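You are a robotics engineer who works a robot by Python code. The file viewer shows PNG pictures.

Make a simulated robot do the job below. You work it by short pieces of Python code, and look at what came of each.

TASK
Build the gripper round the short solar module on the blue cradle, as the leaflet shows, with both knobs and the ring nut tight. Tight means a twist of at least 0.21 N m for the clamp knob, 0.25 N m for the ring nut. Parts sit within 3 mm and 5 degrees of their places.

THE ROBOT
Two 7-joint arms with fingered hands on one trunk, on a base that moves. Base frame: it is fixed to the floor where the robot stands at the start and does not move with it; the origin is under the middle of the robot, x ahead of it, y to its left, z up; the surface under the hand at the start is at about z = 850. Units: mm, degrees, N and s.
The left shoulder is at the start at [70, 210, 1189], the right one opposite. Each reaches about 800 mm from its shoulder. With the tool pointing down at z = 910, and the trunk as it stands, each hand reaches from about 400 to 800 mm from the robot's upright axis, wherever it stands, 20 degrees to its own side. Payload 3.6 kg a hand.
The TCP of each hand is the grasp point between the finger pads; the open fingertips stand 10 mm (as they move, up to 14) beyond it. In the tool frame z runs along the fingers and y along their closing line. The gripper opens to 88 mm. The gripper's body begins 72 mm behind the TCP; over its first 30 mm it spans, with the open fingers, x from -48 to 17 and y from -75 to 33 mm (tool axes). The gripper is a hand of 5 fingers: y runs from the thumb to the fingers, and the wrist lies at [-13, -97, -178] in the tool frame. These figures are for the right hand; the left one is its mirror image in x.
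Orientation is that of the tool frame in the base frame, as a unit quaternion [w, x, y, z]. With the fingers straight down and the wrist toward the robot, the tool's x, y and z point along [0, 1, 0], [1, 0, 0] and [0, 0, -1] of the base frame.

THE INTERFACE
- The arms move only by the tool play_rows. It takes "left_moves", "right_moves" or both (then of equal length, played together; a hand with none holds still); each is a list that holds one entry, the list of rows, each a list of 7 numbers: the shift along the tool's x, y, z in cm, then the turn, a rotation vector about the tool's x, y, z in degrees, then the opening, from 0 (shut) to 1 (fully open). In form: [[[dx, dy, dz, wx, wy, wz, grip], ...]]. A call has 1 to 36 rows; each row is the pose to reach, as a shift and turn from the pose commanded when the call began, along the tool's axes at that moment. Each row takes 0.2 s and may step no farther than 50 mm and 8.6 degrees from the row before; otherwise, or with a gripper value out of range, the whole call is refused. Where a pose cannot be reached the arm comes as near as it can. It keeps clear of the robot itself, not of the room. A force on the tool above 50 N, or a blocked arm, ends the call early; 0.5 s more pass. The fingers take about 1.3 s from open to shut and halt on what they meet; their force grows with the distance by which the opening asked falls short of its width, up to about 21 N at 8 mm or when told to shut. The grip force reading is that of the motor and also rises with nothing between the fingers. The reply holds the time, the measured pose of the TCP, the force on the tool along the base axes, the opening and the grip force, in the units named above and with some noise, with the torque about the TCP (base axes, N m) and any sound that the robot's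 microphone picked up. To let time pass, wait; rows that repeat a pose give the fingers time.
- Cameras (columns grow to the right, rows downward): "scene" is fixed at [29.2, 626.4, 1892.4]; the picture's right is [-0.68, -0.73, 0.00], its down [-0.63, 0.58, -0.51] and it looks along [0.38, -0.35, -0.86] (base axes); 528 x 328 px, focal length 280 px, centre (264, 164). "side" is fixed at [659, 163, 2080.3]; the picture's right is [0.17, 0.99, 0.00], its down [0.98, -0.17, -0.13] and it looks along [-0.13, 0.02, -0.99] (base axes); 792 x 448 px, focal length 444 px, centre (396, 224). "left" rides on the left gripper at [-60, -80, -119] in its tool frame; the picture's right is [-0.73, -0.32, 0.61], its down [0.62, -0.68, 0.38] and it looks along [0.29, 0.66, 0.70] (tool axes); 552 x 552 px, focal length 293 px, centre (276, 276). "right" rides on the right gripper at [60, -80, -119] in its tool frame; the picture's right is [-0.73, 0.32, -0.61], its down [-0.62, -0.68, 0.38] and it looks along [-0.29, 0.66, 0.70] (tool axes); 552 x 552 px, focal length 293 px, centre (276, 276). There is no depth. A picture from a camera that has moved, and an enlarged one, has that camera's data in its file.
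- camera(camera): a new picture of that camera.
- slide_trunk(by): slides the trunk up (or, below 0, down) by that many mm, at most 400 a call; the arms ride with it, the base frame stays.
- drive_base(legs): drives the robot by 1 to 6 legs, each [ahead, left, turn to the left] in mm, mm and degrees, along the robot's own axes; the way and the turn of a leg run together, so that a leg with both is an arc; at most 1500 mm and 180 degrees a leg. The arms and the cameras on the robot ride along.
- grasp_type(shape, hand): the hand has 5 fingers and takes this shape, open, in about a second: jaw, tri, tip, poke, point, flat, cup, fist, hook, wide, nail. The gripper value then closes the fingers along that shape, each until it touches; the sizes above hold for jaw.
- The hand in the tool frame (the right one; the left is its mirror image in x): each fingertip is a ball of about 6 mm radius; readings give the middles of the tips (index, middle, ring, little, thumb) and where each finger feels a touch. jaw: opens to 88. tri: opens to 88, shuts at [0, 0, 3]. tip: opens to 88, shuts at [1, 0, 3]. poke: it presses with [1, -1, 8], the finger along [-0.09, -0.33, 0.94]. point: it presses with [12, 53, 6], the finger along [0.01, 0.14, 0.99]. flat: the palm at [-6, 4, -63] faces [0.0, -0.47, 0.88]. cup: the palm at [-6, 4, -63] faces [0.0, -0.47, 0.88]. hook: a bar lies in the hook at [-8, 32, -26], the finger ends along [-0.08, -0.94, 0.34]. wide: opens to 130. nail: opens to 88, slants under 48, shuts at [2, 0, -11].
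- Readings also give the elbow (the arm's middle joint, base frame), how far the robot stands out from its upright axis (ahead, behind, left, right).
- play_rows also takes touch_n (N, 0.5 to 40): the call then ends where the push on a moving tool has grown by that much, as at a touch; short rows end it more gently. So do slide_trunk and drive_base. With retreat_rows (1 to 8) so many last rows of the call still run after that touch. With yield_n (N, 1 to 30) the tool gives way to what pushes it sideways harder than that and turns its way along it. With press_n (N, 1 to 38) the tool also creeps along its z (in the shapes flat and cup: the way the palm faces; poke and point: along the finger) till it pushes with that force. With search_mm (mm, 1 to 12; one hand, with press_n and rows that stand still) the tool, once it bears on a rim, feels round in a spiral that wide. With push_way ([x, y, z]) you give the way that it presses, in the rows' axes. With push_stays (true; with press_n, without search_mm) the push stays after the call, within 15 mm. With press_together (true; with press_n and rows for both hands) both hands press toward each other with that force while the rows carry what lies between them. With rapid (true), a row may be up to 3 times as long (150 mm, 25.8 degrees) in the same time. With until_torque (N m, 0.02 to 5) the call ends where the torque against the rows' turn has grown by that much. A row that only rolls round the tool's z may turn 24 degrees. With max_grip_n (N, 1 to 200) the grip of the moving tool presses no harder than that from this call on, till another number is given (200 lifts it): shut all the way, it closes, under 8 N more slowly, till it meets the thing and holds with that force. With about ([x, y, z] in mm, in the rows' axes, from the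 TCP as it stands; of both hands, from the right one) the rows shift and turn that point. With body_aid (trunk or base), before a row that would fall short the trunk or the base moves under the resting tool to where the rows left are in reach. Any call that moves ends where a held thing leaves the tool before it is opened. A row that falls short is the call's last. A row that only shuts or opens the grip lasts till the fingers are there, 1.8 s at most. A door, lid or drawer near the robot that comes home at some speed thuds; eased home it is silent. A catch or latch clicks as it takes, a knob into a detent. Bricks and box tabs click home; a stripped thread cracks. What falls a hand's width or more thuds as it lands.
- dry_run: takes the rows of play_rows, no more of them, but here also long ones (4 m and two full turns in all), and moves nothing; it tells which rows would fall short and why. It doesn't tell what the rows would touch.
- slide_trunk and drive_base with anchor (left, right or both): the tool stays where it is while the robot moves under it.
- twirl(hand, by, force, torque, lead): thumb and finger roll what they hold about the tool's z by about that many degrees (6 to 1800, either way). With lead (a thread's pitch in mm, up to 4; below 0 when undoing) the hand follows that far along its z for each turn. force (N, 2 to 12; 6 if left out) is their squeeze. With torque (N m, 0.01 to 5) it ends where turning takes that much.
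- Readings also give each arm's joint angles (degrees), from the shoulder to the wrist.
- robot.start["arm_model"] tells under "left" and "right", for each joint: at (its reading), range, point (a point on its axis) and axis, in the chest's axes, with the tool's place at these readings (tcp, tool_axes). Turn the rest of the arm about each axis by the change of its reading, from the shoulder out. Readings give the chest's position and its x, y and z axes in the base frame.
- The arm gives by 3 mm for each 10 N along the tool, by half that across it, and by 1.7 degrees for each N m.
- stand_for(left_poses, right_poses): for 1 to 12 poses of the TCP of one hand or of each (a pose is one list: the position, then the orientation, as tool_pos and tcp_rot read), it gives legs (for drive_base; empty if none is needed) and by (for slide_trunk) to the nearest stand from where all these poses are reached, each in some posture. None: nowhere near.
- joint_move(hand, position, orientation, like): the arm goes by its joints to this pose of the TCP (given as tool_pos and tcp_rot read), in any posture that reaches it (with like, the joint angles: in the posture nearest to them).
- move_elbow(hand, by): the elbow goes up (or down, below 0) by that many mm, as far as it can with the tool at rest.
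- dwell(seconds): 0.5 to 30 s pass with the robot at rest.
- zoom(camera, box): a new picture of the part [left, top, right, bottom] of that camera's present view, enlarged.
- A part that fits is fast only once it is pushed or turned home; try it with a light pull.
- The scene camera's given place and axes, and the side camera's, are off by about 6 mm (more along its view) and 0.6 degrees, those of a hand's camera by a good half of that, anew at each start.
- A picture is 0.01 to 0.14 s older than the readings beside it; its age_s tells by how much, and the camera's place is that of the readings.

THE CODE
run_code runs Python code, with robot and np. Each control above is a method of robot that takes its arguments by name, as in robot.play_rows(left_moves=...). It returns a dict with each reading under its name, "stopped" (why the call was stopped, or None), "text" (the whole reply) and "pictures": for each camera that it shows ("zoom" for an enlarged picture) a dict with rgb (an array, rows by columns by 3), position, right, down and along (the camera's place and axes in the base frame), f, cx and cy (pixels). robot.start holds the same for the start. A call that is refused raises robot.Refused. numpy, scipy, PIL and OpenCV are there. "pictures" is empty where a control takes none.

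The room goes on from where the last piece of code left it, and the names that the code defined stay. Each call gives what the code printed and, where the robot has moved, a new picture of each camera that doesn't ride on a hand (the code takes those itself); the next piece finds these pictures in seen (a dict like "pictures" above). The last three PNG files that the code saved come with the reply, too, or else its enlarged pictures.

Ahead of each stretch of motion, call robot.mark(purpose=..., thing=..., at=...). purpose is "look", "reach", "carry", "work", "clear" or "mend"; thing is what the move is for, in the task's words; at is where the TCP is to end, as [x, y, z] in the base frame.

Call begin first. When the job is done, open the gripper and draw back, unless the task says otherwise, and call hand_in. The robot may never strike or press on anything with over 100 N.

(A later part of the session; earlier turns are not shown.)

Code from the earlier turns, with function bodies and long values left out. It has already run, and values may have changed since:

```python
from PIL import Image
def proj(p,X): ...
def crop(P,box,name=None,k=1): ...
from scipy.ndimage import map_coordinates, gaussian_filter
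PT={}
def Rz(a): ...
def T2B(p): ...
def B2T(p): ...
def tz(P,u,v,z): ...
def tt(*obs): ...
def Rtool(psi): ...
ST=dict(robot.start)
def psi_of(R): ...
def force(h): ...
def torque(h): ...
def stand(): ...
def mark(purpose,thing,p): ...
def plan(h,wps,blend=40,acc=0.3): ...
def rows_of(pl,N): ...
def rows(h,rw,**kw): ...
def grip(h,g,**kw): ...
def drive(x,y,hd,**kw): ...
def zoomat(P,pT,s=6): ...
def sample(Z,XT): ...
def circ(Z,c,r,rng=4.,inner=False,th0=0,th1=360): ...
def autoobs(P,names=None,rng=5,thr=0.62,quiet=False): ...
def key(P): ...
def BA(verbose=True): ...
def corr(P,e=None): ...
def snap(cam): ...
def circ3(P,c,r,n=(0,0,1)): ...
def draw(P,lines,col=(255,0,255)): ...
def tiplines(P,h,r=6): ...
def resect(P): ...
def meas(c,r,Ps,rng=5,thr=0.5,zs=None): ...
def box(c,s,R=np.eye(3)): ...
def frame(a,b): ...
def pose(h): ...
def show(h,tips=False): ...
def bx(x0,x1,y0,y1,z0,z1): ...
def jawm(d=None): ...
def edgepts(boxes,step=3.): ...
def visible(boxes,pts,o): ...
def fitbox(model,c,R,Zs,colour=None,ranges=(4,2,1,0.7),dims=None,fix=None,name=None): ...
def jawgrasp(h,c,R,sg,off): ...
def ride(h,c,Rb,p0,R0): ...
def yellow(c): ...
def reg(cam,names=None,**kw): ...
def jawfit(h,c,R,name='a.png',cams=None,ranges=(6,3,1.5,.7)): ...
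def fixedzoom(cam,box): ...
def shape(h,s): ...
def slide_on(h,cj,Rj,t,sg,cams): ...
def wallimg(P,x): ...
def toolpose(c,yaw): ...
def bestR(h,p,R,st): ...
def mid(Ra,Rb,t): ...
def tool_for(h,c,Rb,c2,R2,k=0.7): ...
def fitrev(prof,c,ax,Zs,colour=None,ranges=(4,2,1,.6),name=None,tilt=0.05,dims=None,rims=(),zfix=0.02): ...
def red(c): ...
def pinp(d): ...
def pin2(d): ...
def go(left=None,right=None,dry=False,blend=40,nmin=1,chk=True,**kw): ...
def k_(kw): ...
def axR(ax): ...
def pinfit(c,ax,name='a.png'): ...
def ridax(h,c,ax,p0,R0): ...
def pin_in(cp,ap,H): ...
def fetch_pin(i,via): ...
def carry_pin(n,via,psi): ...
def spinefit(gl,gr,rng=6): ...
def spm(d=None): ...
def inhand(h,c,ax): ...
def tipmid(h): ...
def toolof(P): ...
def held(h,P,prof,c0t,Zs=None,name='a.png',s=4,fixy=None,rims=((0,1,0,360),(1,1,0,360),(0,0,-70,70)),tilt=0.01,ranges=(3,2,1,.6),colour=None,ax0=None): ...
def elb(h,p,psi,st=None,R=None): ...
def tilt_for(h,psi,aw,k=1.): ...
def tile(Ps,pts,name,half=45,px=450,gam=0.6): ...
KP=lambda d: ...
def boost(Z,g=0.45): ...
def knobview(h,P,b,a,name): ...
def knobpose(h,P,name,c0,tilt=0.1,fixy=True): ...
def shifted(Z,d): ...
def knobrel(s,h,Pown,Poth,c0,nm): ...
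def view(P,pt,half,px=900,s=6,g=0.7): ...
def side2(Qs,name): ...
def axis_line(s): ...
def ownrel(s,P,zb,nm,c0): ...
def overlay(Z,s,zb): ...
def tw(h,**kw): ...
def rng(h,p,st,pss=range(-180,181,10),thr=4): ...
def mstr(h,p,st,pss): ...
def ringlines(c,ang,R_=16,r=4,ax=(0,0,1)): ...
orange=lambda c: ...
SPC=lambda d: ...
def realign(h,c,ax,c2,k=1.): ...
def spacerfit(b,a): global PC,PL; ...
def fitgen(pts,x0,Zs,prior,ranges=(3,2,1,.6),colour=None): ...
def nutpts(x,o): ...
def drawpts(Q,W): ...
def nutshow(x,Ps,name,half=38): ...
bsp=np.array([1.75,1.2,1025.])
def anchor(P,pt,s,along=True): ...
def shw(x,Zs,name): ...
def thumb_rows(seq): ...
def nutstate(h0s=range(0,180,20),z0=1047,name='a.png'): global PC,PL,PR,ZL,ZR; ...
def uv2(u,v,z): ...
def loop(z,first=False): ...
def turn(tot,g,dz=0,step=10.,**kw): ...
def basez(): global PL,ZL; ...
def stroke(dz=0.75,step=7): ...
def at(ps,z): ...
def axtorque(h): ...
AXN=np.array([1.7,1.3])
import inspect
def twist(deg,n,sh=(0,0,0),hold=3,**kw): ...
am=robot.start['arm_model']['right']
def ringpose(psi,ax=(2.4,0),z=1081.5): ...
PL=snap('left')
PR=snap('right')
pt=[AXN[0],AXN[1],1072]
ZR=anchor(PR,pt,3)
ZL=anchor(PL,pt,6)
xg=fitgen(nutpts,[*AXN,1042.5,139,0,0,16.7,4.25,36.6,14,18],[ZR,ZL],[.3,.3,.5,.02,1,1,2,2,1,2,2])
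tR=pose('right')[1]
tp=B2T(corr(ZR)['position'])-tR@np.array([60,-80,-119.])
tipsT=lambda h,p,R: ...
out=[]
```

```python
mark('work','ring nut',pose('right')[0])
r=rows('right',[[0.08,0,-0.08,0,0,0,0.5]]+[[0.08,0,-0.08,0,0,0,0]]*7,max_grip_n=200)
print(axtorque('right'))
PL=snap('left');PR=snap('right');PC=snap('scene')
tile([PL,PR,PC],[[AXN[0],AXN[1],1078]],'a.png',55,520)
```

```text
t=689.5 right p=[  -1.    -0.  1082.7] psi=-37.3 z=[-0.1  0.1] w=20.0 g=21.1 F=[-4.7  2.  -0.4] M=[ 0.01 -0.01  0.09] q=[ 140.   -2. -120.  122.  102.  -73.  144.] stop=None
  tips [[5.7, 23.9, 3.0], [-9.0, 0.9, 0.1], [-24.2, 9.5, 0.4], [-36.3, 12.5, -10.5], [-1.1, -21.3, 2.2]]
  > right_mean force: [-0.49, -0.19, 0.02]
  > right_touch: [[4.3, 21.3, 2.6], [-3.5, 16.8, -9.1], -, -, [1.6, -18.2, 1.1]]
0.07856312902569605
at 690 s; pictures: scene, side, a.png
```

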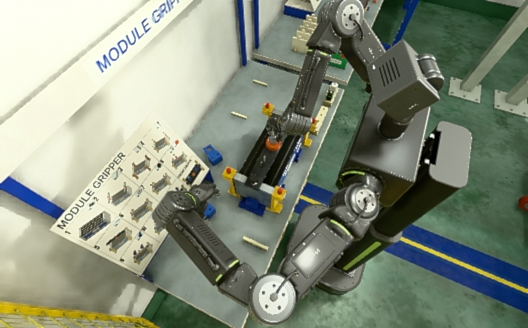

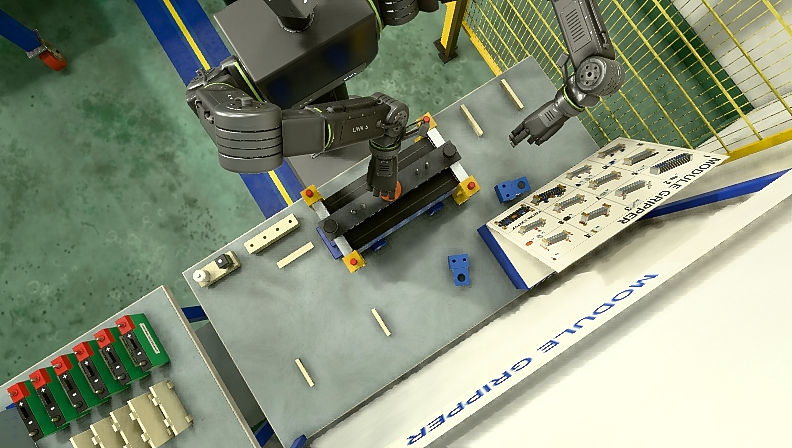

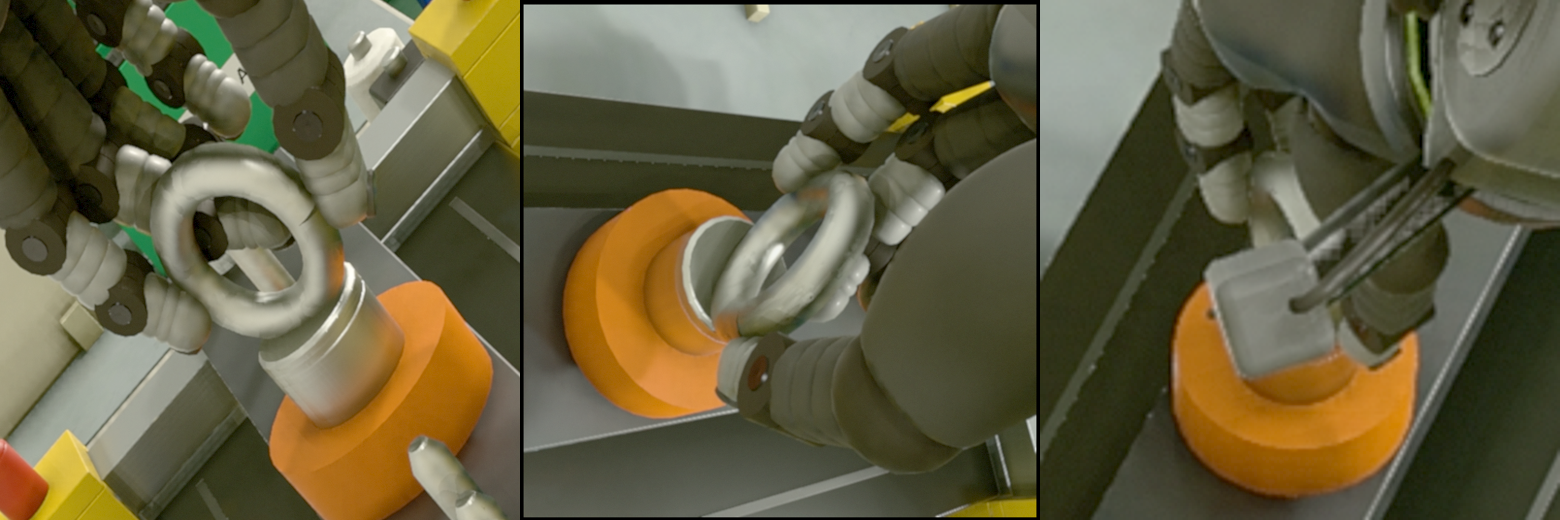

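```python
r=twist(9,6,sh=(-0.8,0.4,0),until_torque=0.31)
PL=snap('left');PR=snap('right');PC=snap('scene')
tile([PL,PR,PC],[[AXN[0],AXN[1],1078]],'a.png',55,520)
```

```text
t=693.1 right p=[   0.2   -3.6 1082.3] psi=-45.8 z=[0.5 0.1] w=9.9 g=20.8 F=[  2.5 -10.    0.5] M=[ 0.16 -0.19  0.32] q=[ 136.   -2. -118.  119.  104.  -80.  150.] stop=None
  tips [[7.7, 21.1, 3.9], [-5.8, -0.2, 3.7], [-24.2, 3.3, -0.8], [-36.2, 5.2, -9.7], [-6.4, -5.4, -2.0]]
  > right_mean force: [5.12, -6.46, -0.03]
  > right_touch: [[6.5, 19.1, 2.6], [-0.1, 13.8, -7.8], -, -, [-4.2, -9.1, -7.8]]
AX 0.347
at 693 s; pictures: scene, side, a.png
```

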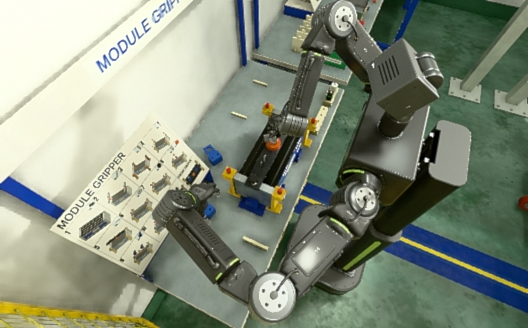

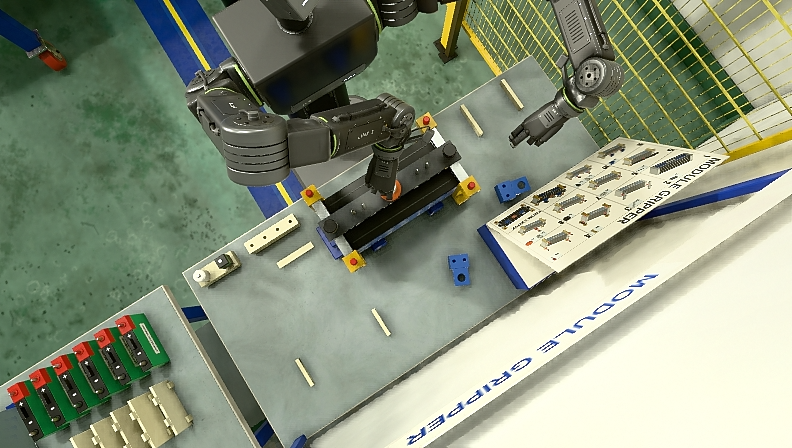

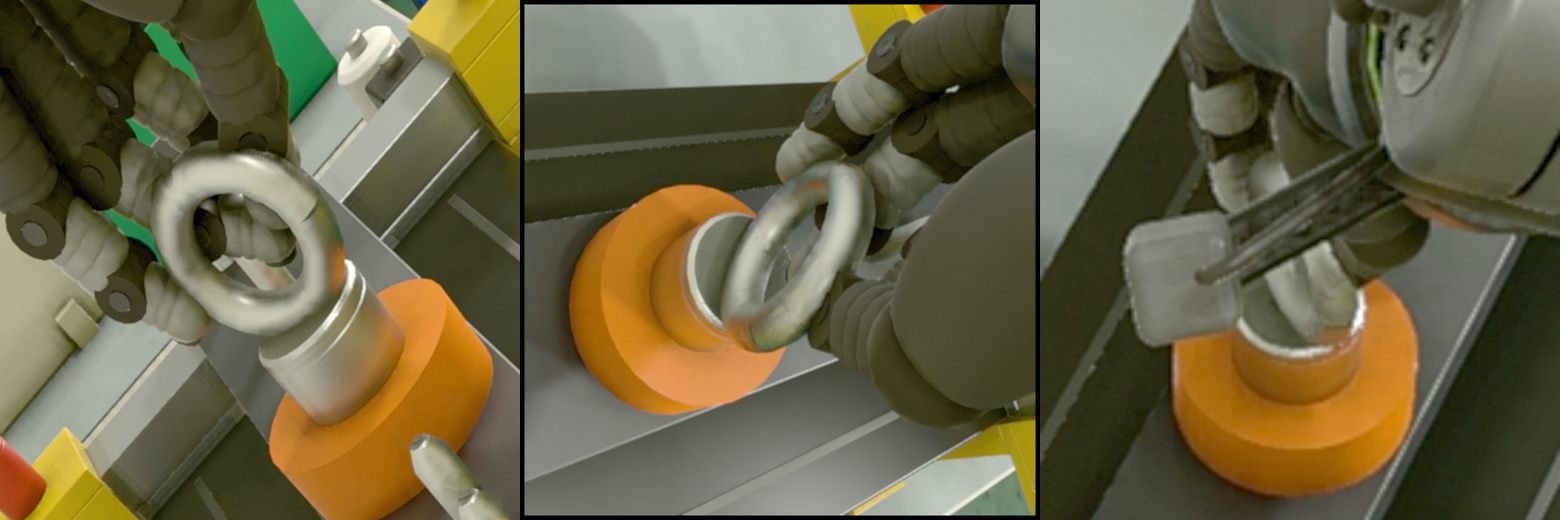

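```python
p,R=pose('right')
mark('clear','ring nut',[p[0],p[1],1135])
rows('right',[[0,0,0,0,0,-2,0.15],[0,0,0,0,0,-4.5,0.4]]+[[0,0,0,0,0,-6,0.66]]*4)
PR0=snap('right');PL0=snap('left')
print(ST['right_width'])
if ST['right_width']>50 and np.linalg.norm(force('right'))<3:
    p,R=pose('right');go(right=[([p[0],p[1],1135],None,0.66,0.7)])
PL=snap('left');PR=snap('right');PC=snap('scene');PS=snap('side')
pt=[AXN[0],AXN[1],1072]
ZR=anchor(PR,pt,3);ZL=anchor(PL,pt,6)
xg=fitgen(nutpts,[*AXN,1042.5,138,0,0,16.7,4.25,36.6,14,18],[ZR,ZL],[.3,.3,.5,.02,1,1,2,2,1,2,2])
shw(xg,[ZR,ZL],'a.png')
side2([PL,PR],'b.png')
```

```text
t=695.1 right p=[  -1.2   -0.5 1084. ] psi=-40.4 z=[ 0.1 -0.1] w=60.6 g=0.0 F=[-0.1  0.2  0.4] M=[ 0.04  0.01 -0.01] q=[ 138.   -2. -119.  121.  102.  -77.  147.] stop=None
  tips [[4.8, 35.8, 4.1], [-9.0, 35.1, 4.2], [-22.8, 35.2, 0.7], [-35.8, 35.7, -9.1], [0.3, -36.1, 3.1]]
  > right_mean force: [0.26, -0.21, -0.22]
60.6
t=696.7 right p=[  -2.5   -1.4 1135.5] psi=-40.5 z=[ 0.1 -0.1] w=59.7 g=0.1 F=[0.  0.3 0.3] M=[ 0.01 -0.   -0.01] q=[ 149.   -0. -119.  119.  112.  -75.  137.] stop=None
  rev [   1.94   -0.29 1029.39] tilt [-0.01  0.  ] n [54] inl 0.98 
  rev [   1.69    2.73 1029.45] tilt [-0.01 -0.09] n [51] inl 1.0 
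  gen [   1.32    1.91 1042.63  138.81    0.07    0.08   16.84    4.44   36.77   13.99   18.  ] n [86, 89] inl 0.98
at 697 s; pictures: scene, side, a.png, b.png
```

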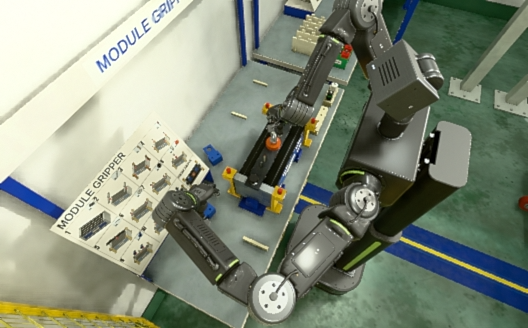

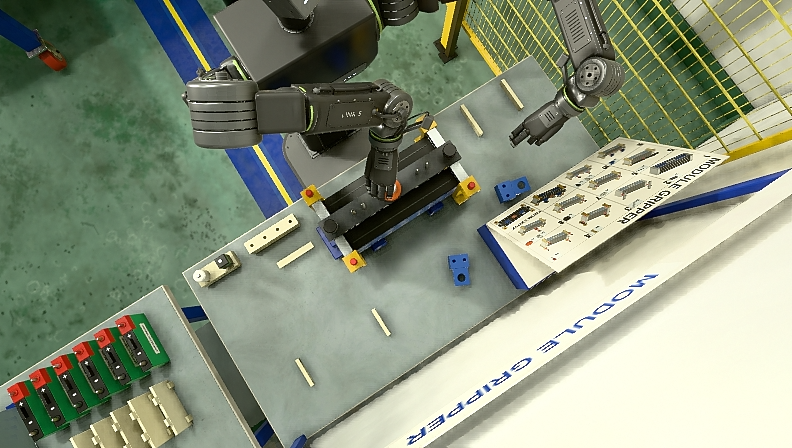

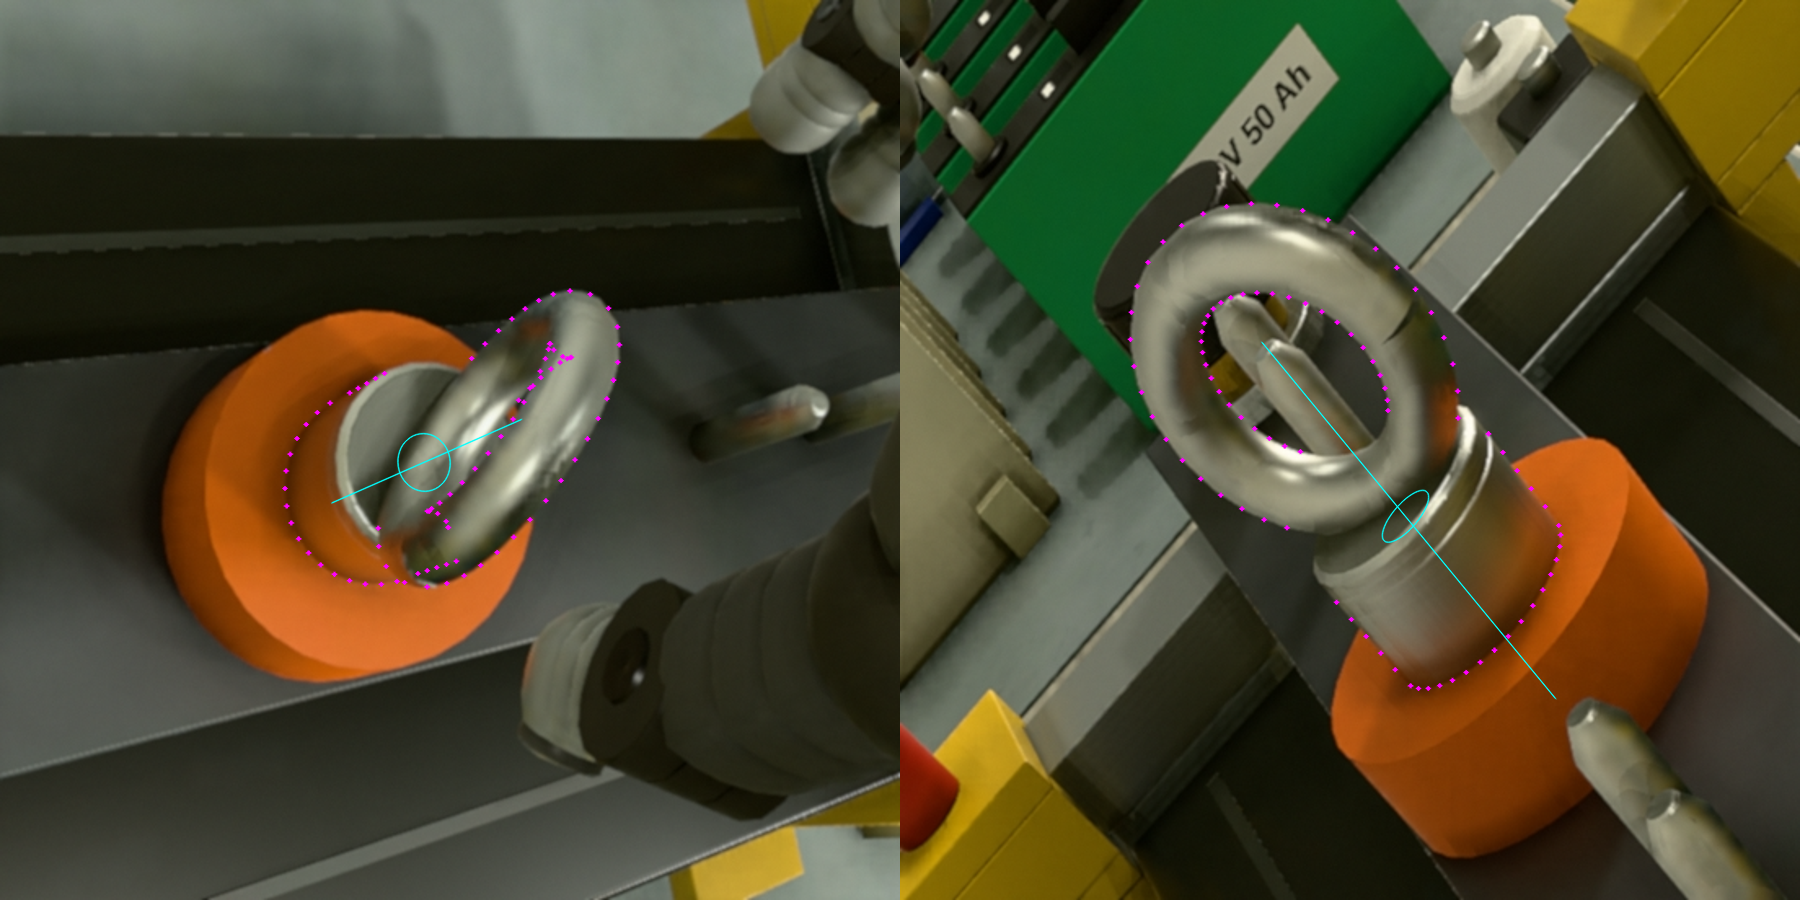

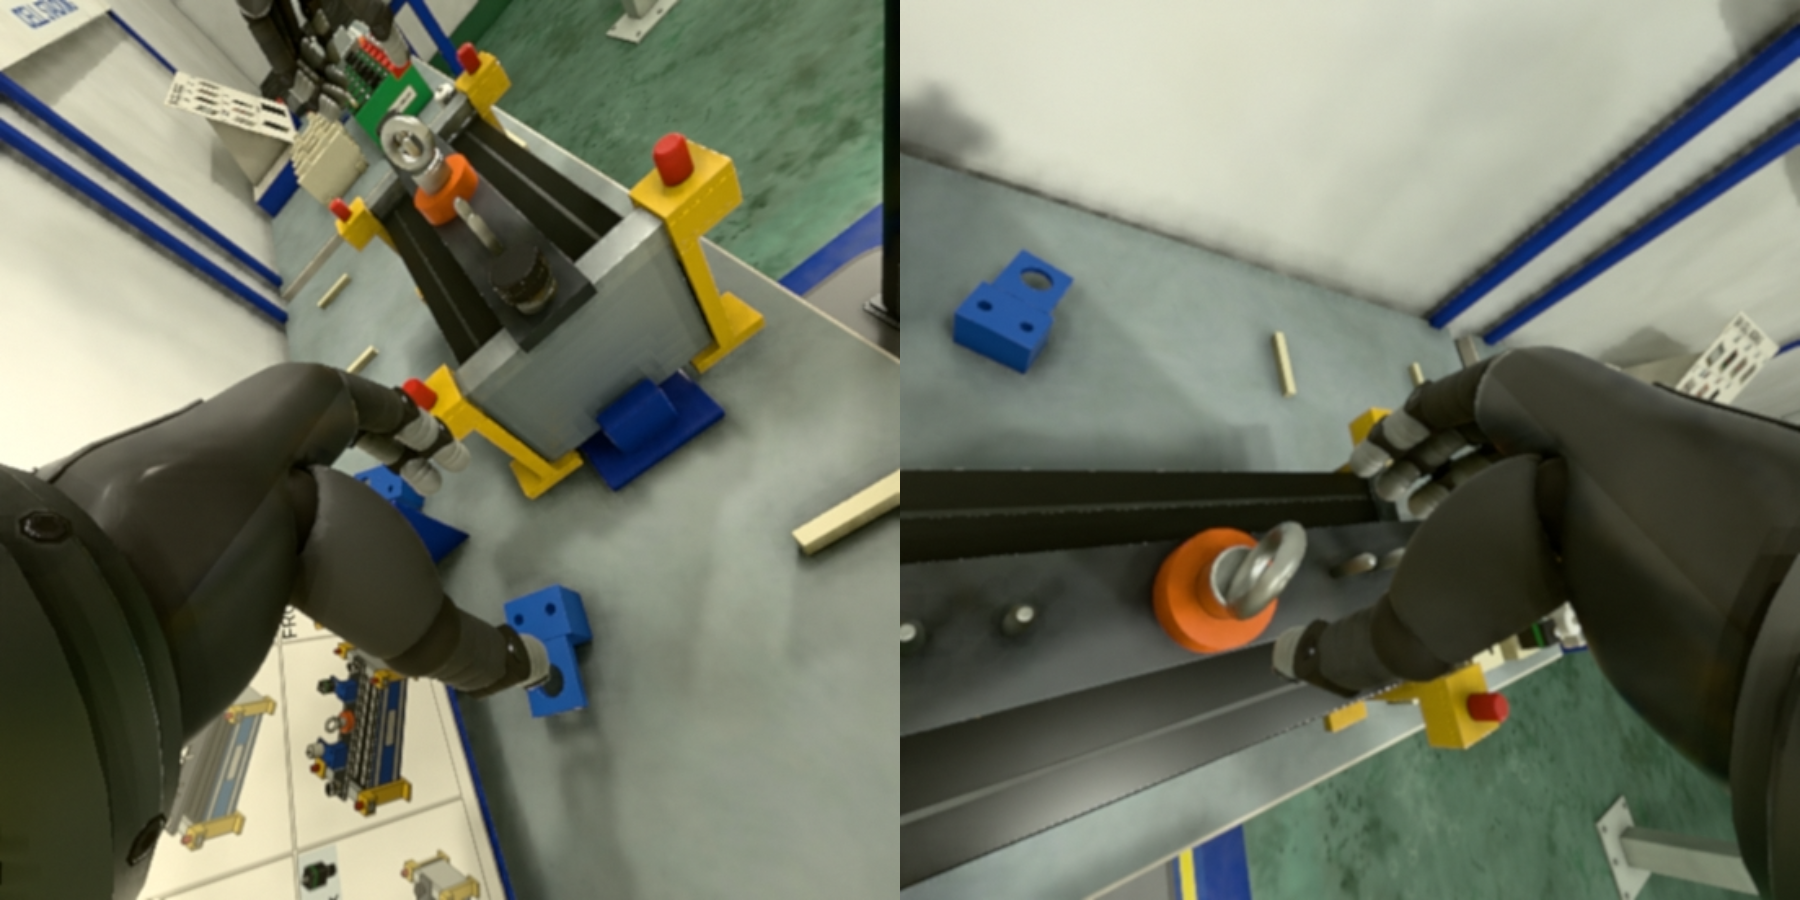

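```python
b1=np.array([255,60,875.]);b2=np.array([152,298,875.])
Z1=[zoomat(PR,b1,5),zoomat(PS,b1,6),zoomat(PC,b1,6)]
Z2=[zoomat(PL,b2,5),zoomat(PS,b2,6),zoomat(PC,b2,6)]
tile(Z1,[b1],'a.png',60,600);tile(Z2,[b2],'b.png',60,600)
```

```text
at 697 s; pictures: a.png, b.png
```

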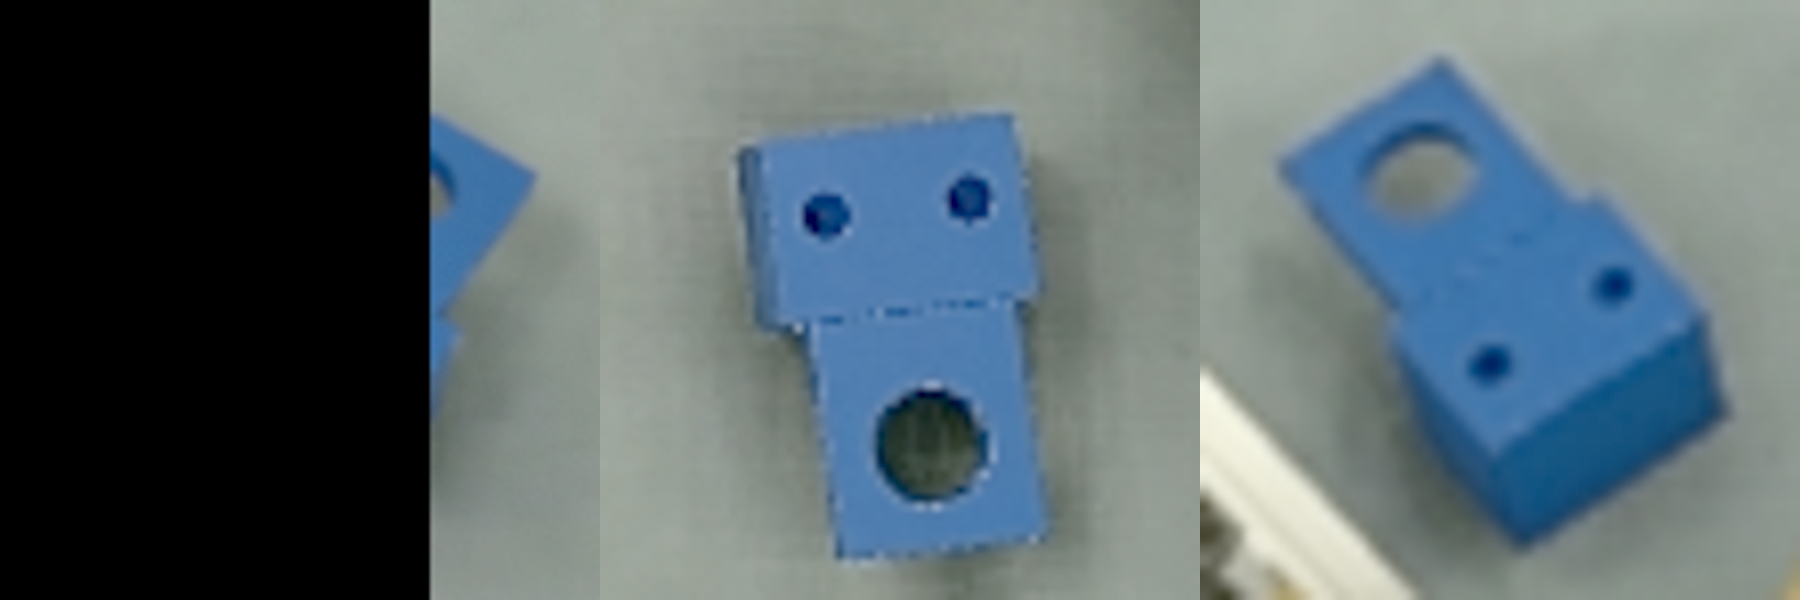

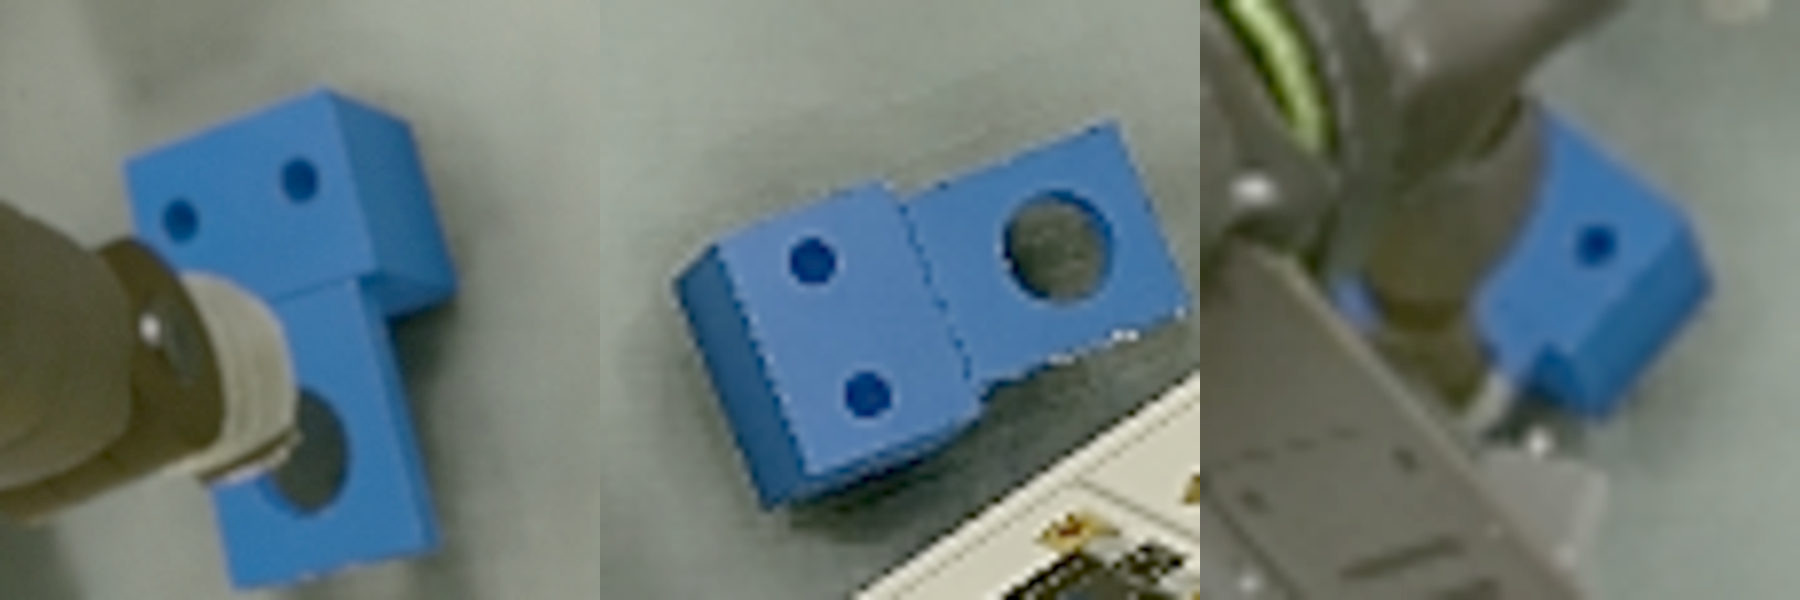

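```python
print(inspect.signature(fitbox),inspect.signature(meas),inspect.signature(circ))
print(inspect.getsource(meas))
PS=reg('side');PC=reg('scene')
blue=lambda c:(c[...,2]>c[...,0]*1.5+8)&(c[...,2]>c[...,1]*1.05)
def BR(d): return [bx(-d[0],d[1],-d[2],d[2],-d[3],0),bx(d[1],d[4],-d[5],d[5],-d[6],0)]
def bframe(n):
    a,b,c=[B2T(PT[n+k]) for k in 'abc'];m=(a+b)/2;v=c-m;u=b-a
    return m,np.degrees(np.arctan2(v[1],v[0])),np.linalg.norm(u),np.linalg.norm(v),np.degrees(np.arctan2(u[1],u[0]))
for n in('B1','B2'):print(bframe(n))
m1,y1=bframe('B1')[:2];m2,y2=bframe('B2')[:2]
Z1=[zoomat(PR,b1,4),zoomat(PS,b1,6),zoomat(PC,b1,6)]
Z2=[zoomat(PL,b2,4),zoomat(PS,b2,6)]
c1,R1,d1=fitbox(BR,m1,Rz(y1),Z1,blue,(4,2,1,.6),name='a.png',dims=[14,22,25,38.5,70,20,6])
c2,R2,d2=fitbox(BR,m2,Rz(y2),Z2,blue,(4,2,1,.6),name='b.png',dims=[14,22,25,38.5,70,20,6])
```

```text
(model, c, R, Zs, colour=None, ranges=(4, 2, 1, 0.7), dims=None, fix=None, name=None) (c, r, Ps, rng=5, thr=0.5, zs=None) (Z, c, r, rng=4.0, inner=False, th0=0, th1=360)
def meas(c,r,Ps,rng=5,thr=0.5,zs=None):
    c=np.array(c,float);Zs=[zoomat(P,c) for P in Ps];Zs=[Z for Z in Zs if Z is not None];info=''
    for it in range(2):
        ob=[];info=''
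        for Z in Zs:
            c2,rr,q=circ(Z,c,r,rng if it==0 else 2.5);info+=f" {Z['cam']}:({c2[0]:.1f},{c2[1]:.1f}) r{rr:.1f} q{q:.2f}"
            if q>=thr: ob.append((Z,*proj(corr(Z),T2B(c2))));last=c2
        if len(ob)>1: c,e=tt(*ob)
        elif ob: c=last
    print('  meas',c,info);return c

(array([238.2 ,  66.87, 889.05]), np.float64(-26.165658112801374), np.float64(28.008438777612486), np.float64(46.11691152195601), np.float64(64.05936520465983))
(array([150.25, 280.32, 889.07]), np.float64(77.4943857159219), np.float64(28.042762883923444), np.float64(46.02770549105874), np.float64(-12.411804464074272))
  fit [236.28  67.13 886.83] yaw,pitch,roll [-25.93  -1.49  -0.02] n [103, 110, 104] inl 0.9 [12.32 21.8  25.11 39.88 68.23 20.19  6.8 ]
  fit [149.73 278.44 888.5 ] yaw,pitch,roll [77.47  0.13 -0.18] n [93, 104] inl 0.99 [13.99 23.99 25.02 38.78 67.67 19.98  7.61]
at 697 s; pictures: a.png, b.png
```

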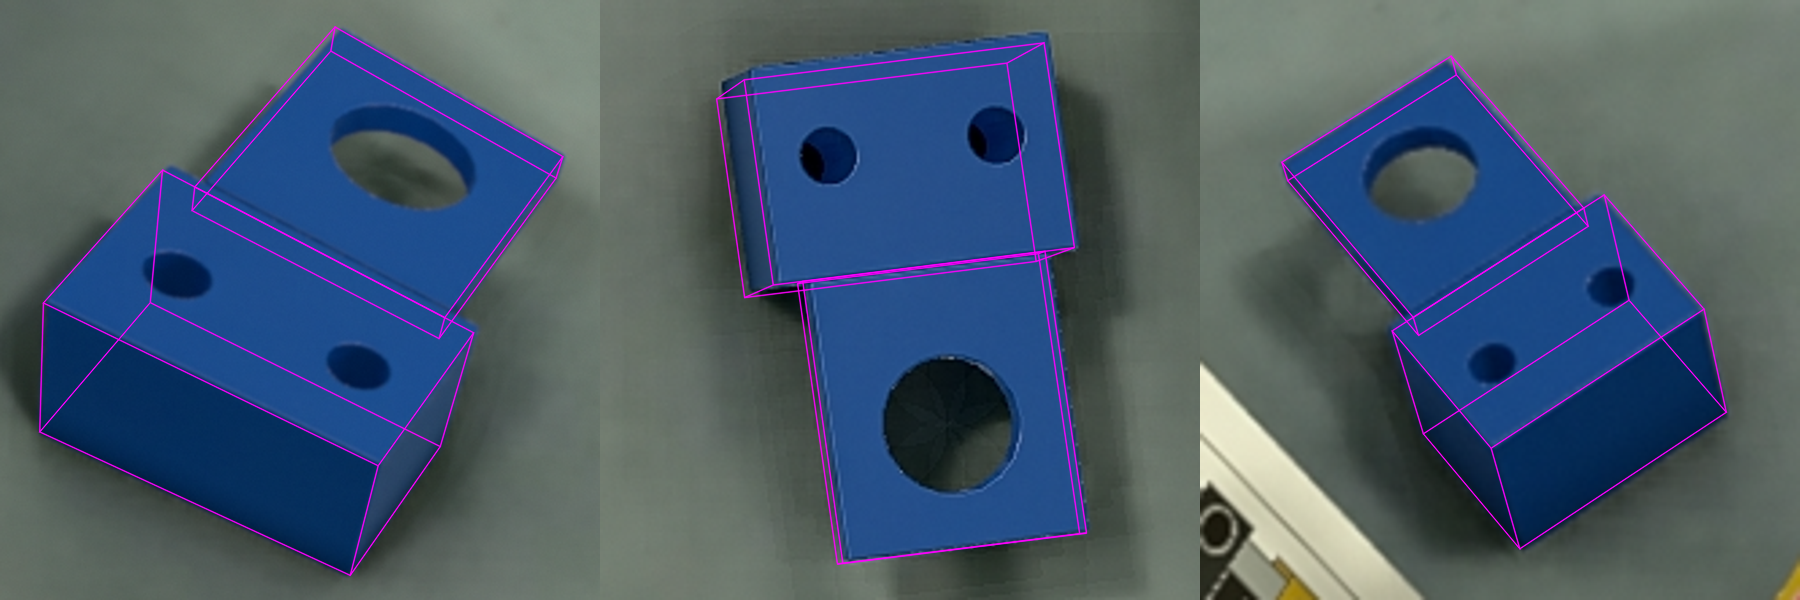

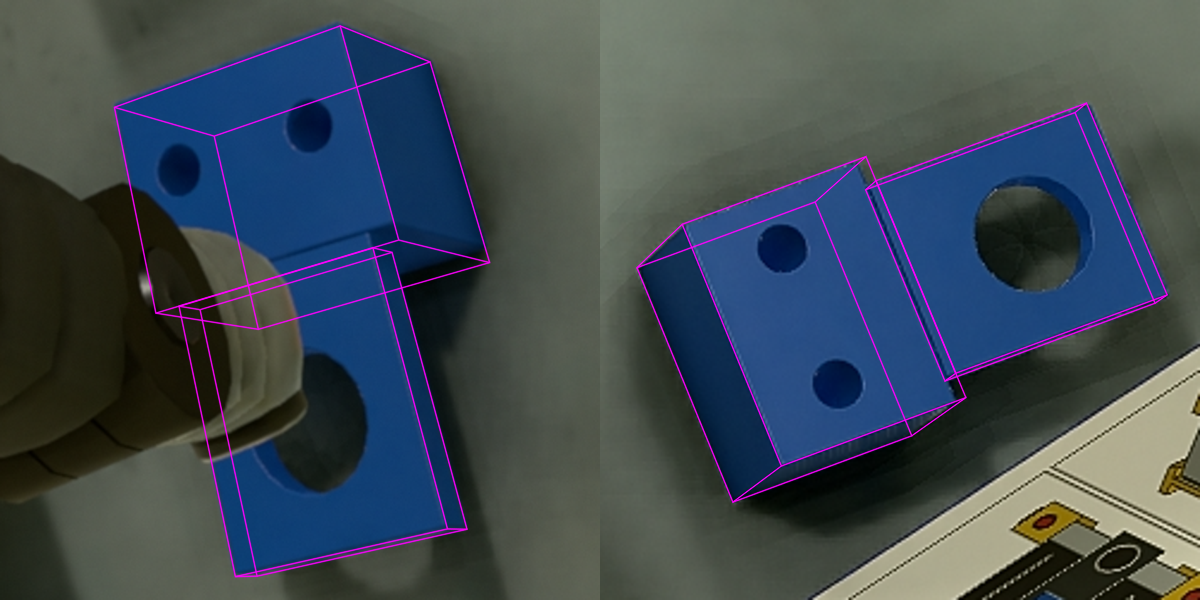

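```python
tile([PR,PL,PS,PC],[[1.5,90,1045],[1.5,-88,1045]],'a.png',35,480)
```

```text
at 697 s; pictures: a.png
```

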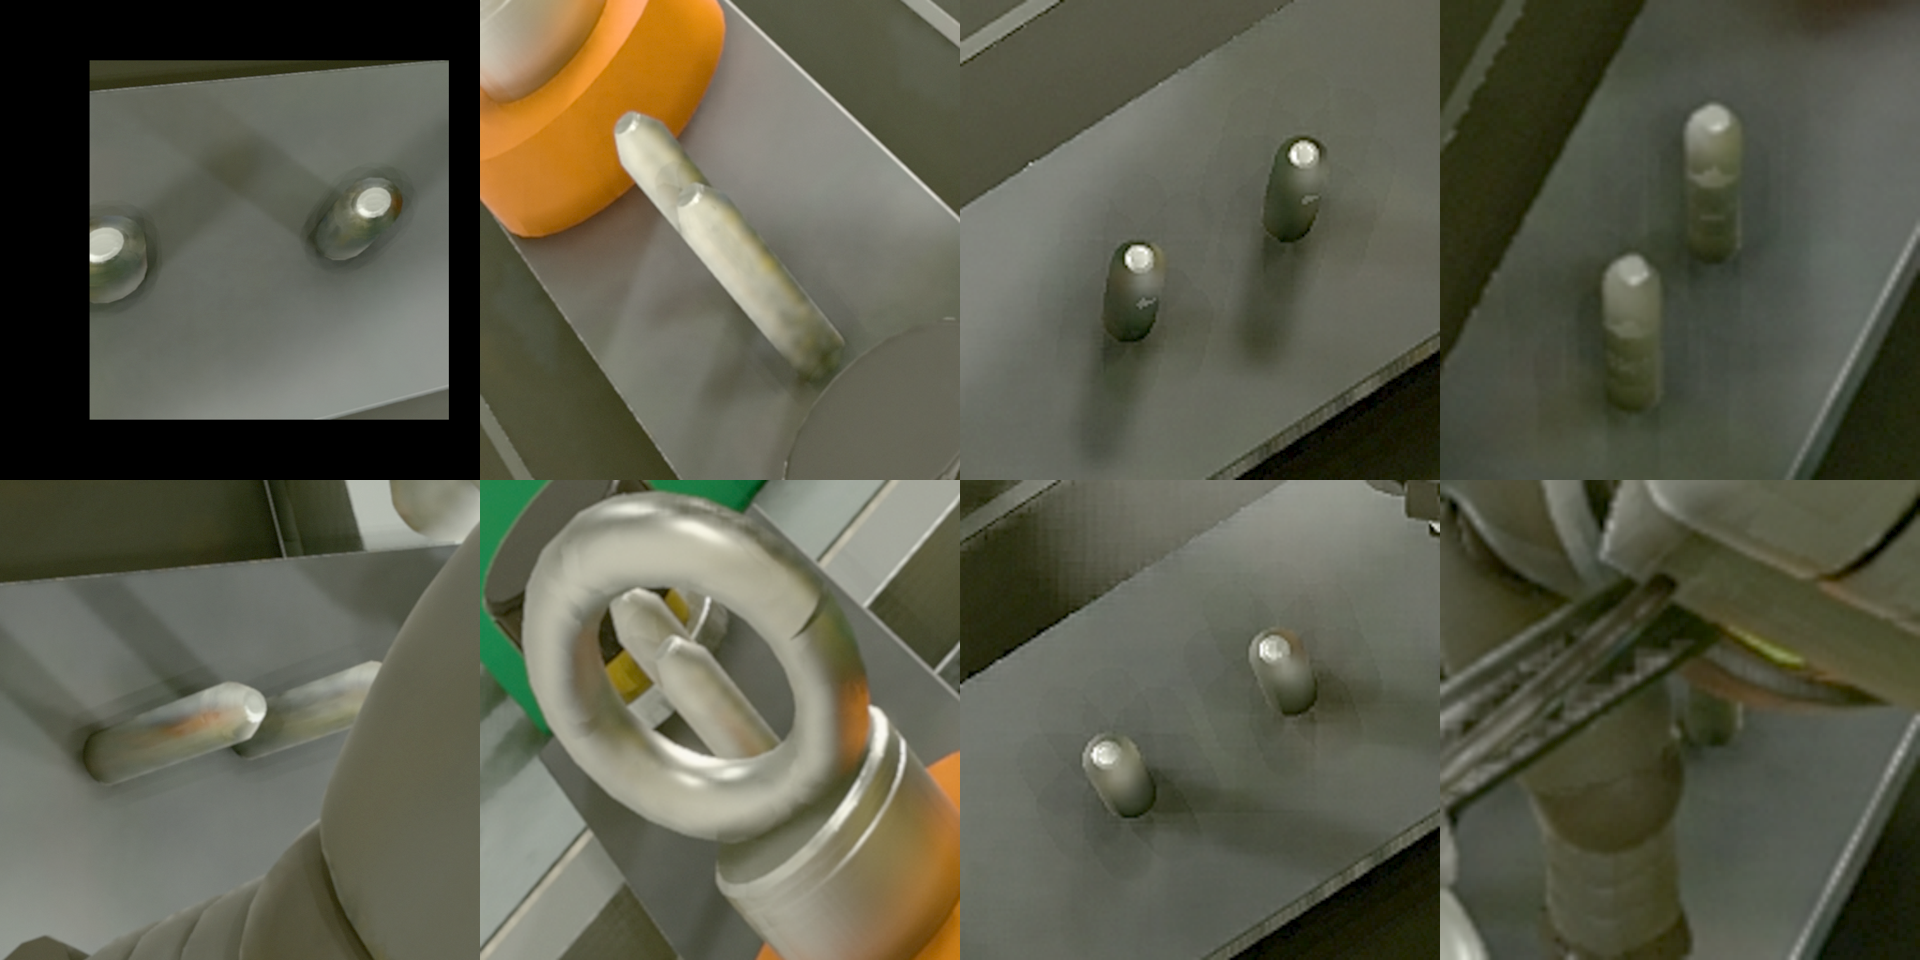

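```python
def blob(P,pt,rad=7,r0=2.0,Z=None):
    Z=Z or zoomat(P,np.array(pt,float),6);C=corr(Z);u,v=proj(C,T2B(pt));k=Z['f']/((T2B(pt)-C['position'])@C['along'])
    g=gaussian_filter(np.asarray(Z['rgb']).astype(float).mean(2),r0*k*.5);yy,xx=np.mgrid[:g.shape[0],:g.shape[1]]
    m=np.hypot(xx+.5-u,yy+.5-v)<rad*k;j=np.argmax(g*m);y,x=np.unravel_index(j,g.shape)
    g0=gaussian_filter(np.asarray(Z['rgb']).astype(float).mean(2),1);m=(np.hypot(xx-x,yy-y)<r0*k*1.5);w=np.clip(g0-.8*g0[m].max(),0,None)*m;w=np.minimum(w,w.max()*.4)
    return Z,(xx*w).sum()/w.sum()+.5,(yy*w).sum()/w.sum()+.5
PINS={}
for y in(104.5,77,-74.5,-102):
    pt=np.array([1.7,y,1062.]);o=[blob(PS,pt)]
    if y>0:o+=[blob(PC,pt)]
    if y in(77,-74.5):o+=[blob(PR,pt)]
    print(y,[ (q[0]['cam'],np.round(tz(*q,1062),1)) for q in o], tt(*o) if len(o)>1 else '')
```

```text
104.5 [('side', array([   1.8,  105.8, 1062. ])), ('scene', array([   1.8,  106.6, 1062. ]))] (array([   1.81,  106.07, 1061.26]), array([0.4, 0.3]))
77 [('side', array([   1.8,   78. , 1062. ])), ('scene', array([   1.6,   78.7, 1062. ])), ('right', array([   0.6,   77.2, 1062. ]))] (array([   1.41,   77.74, 1060.94]), array([ 1.1,  0.9, 11.5]))
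-74.5 [('side', array([   0.8,  -75.5, 1062. ])), ('right', array([  -0.1,  -75.5, 1062. ]))] (array([   0.3 ,  -75.64, 1061.61]), array([1.1, 3. ]))
-102 [('side', array([   1. , -103.1, 1062. ]))]
at 697 s; pictures: 3225_zoom.png, 3226_zoom.png, 3227_zoom.png
```

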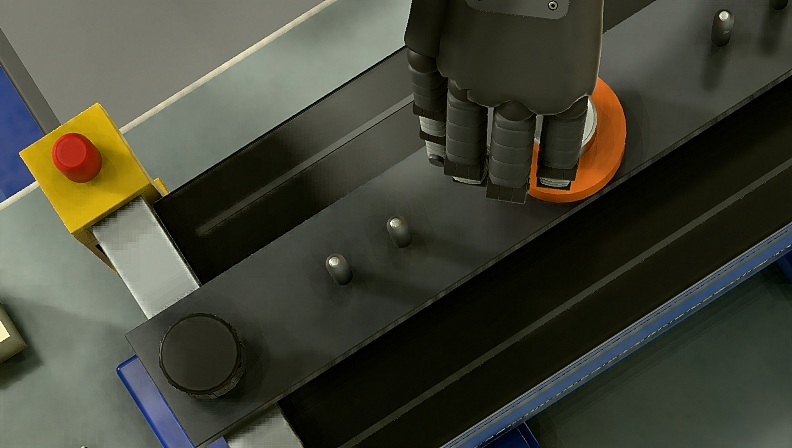

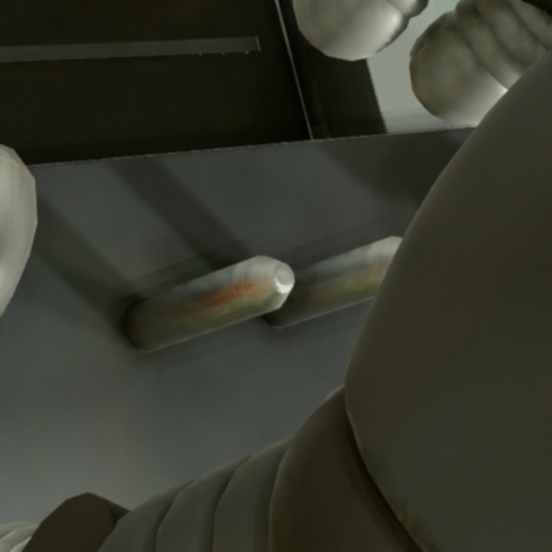

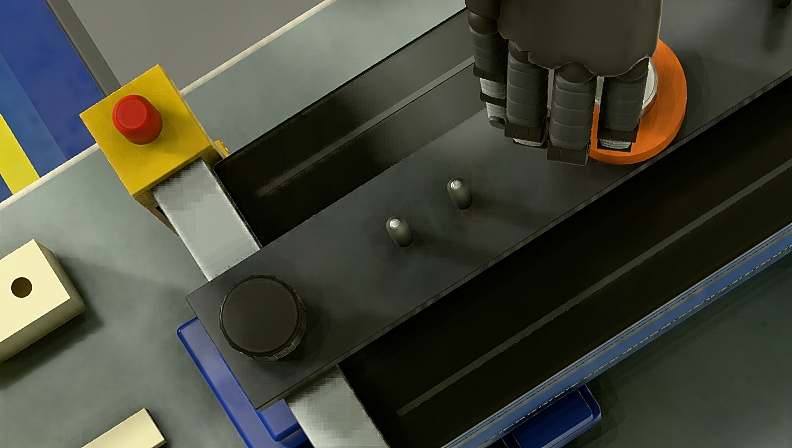

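```python
A=robot.zoom(camera='side',box=[488,170,620,245])['pictures']['zoom']
B=robot.zoom(camera='left',box=[150,370,330,550])['pictures']['zoom']
C_=robot.zoom(camera='scene',box=[140,120,228,175])['pictures']['zoom']
Image.fromarray(np.asarray(A['rgb'])).resize((1584,896),Image.LANCZOS).save('a.png')
Image.fromarray(np.asarray(B['rgb'])).rotate(-100,Image.BICUBIC).resize((1000,1000),Image.LANCZOS).save('b.png')
Image.fromarray(np.asarray(C_['rgb'])).resize((1320,820),Image.LANCZOS).save('c.png')
```

```text
at 697 s; pictures: a.png, b.png, c.png
```

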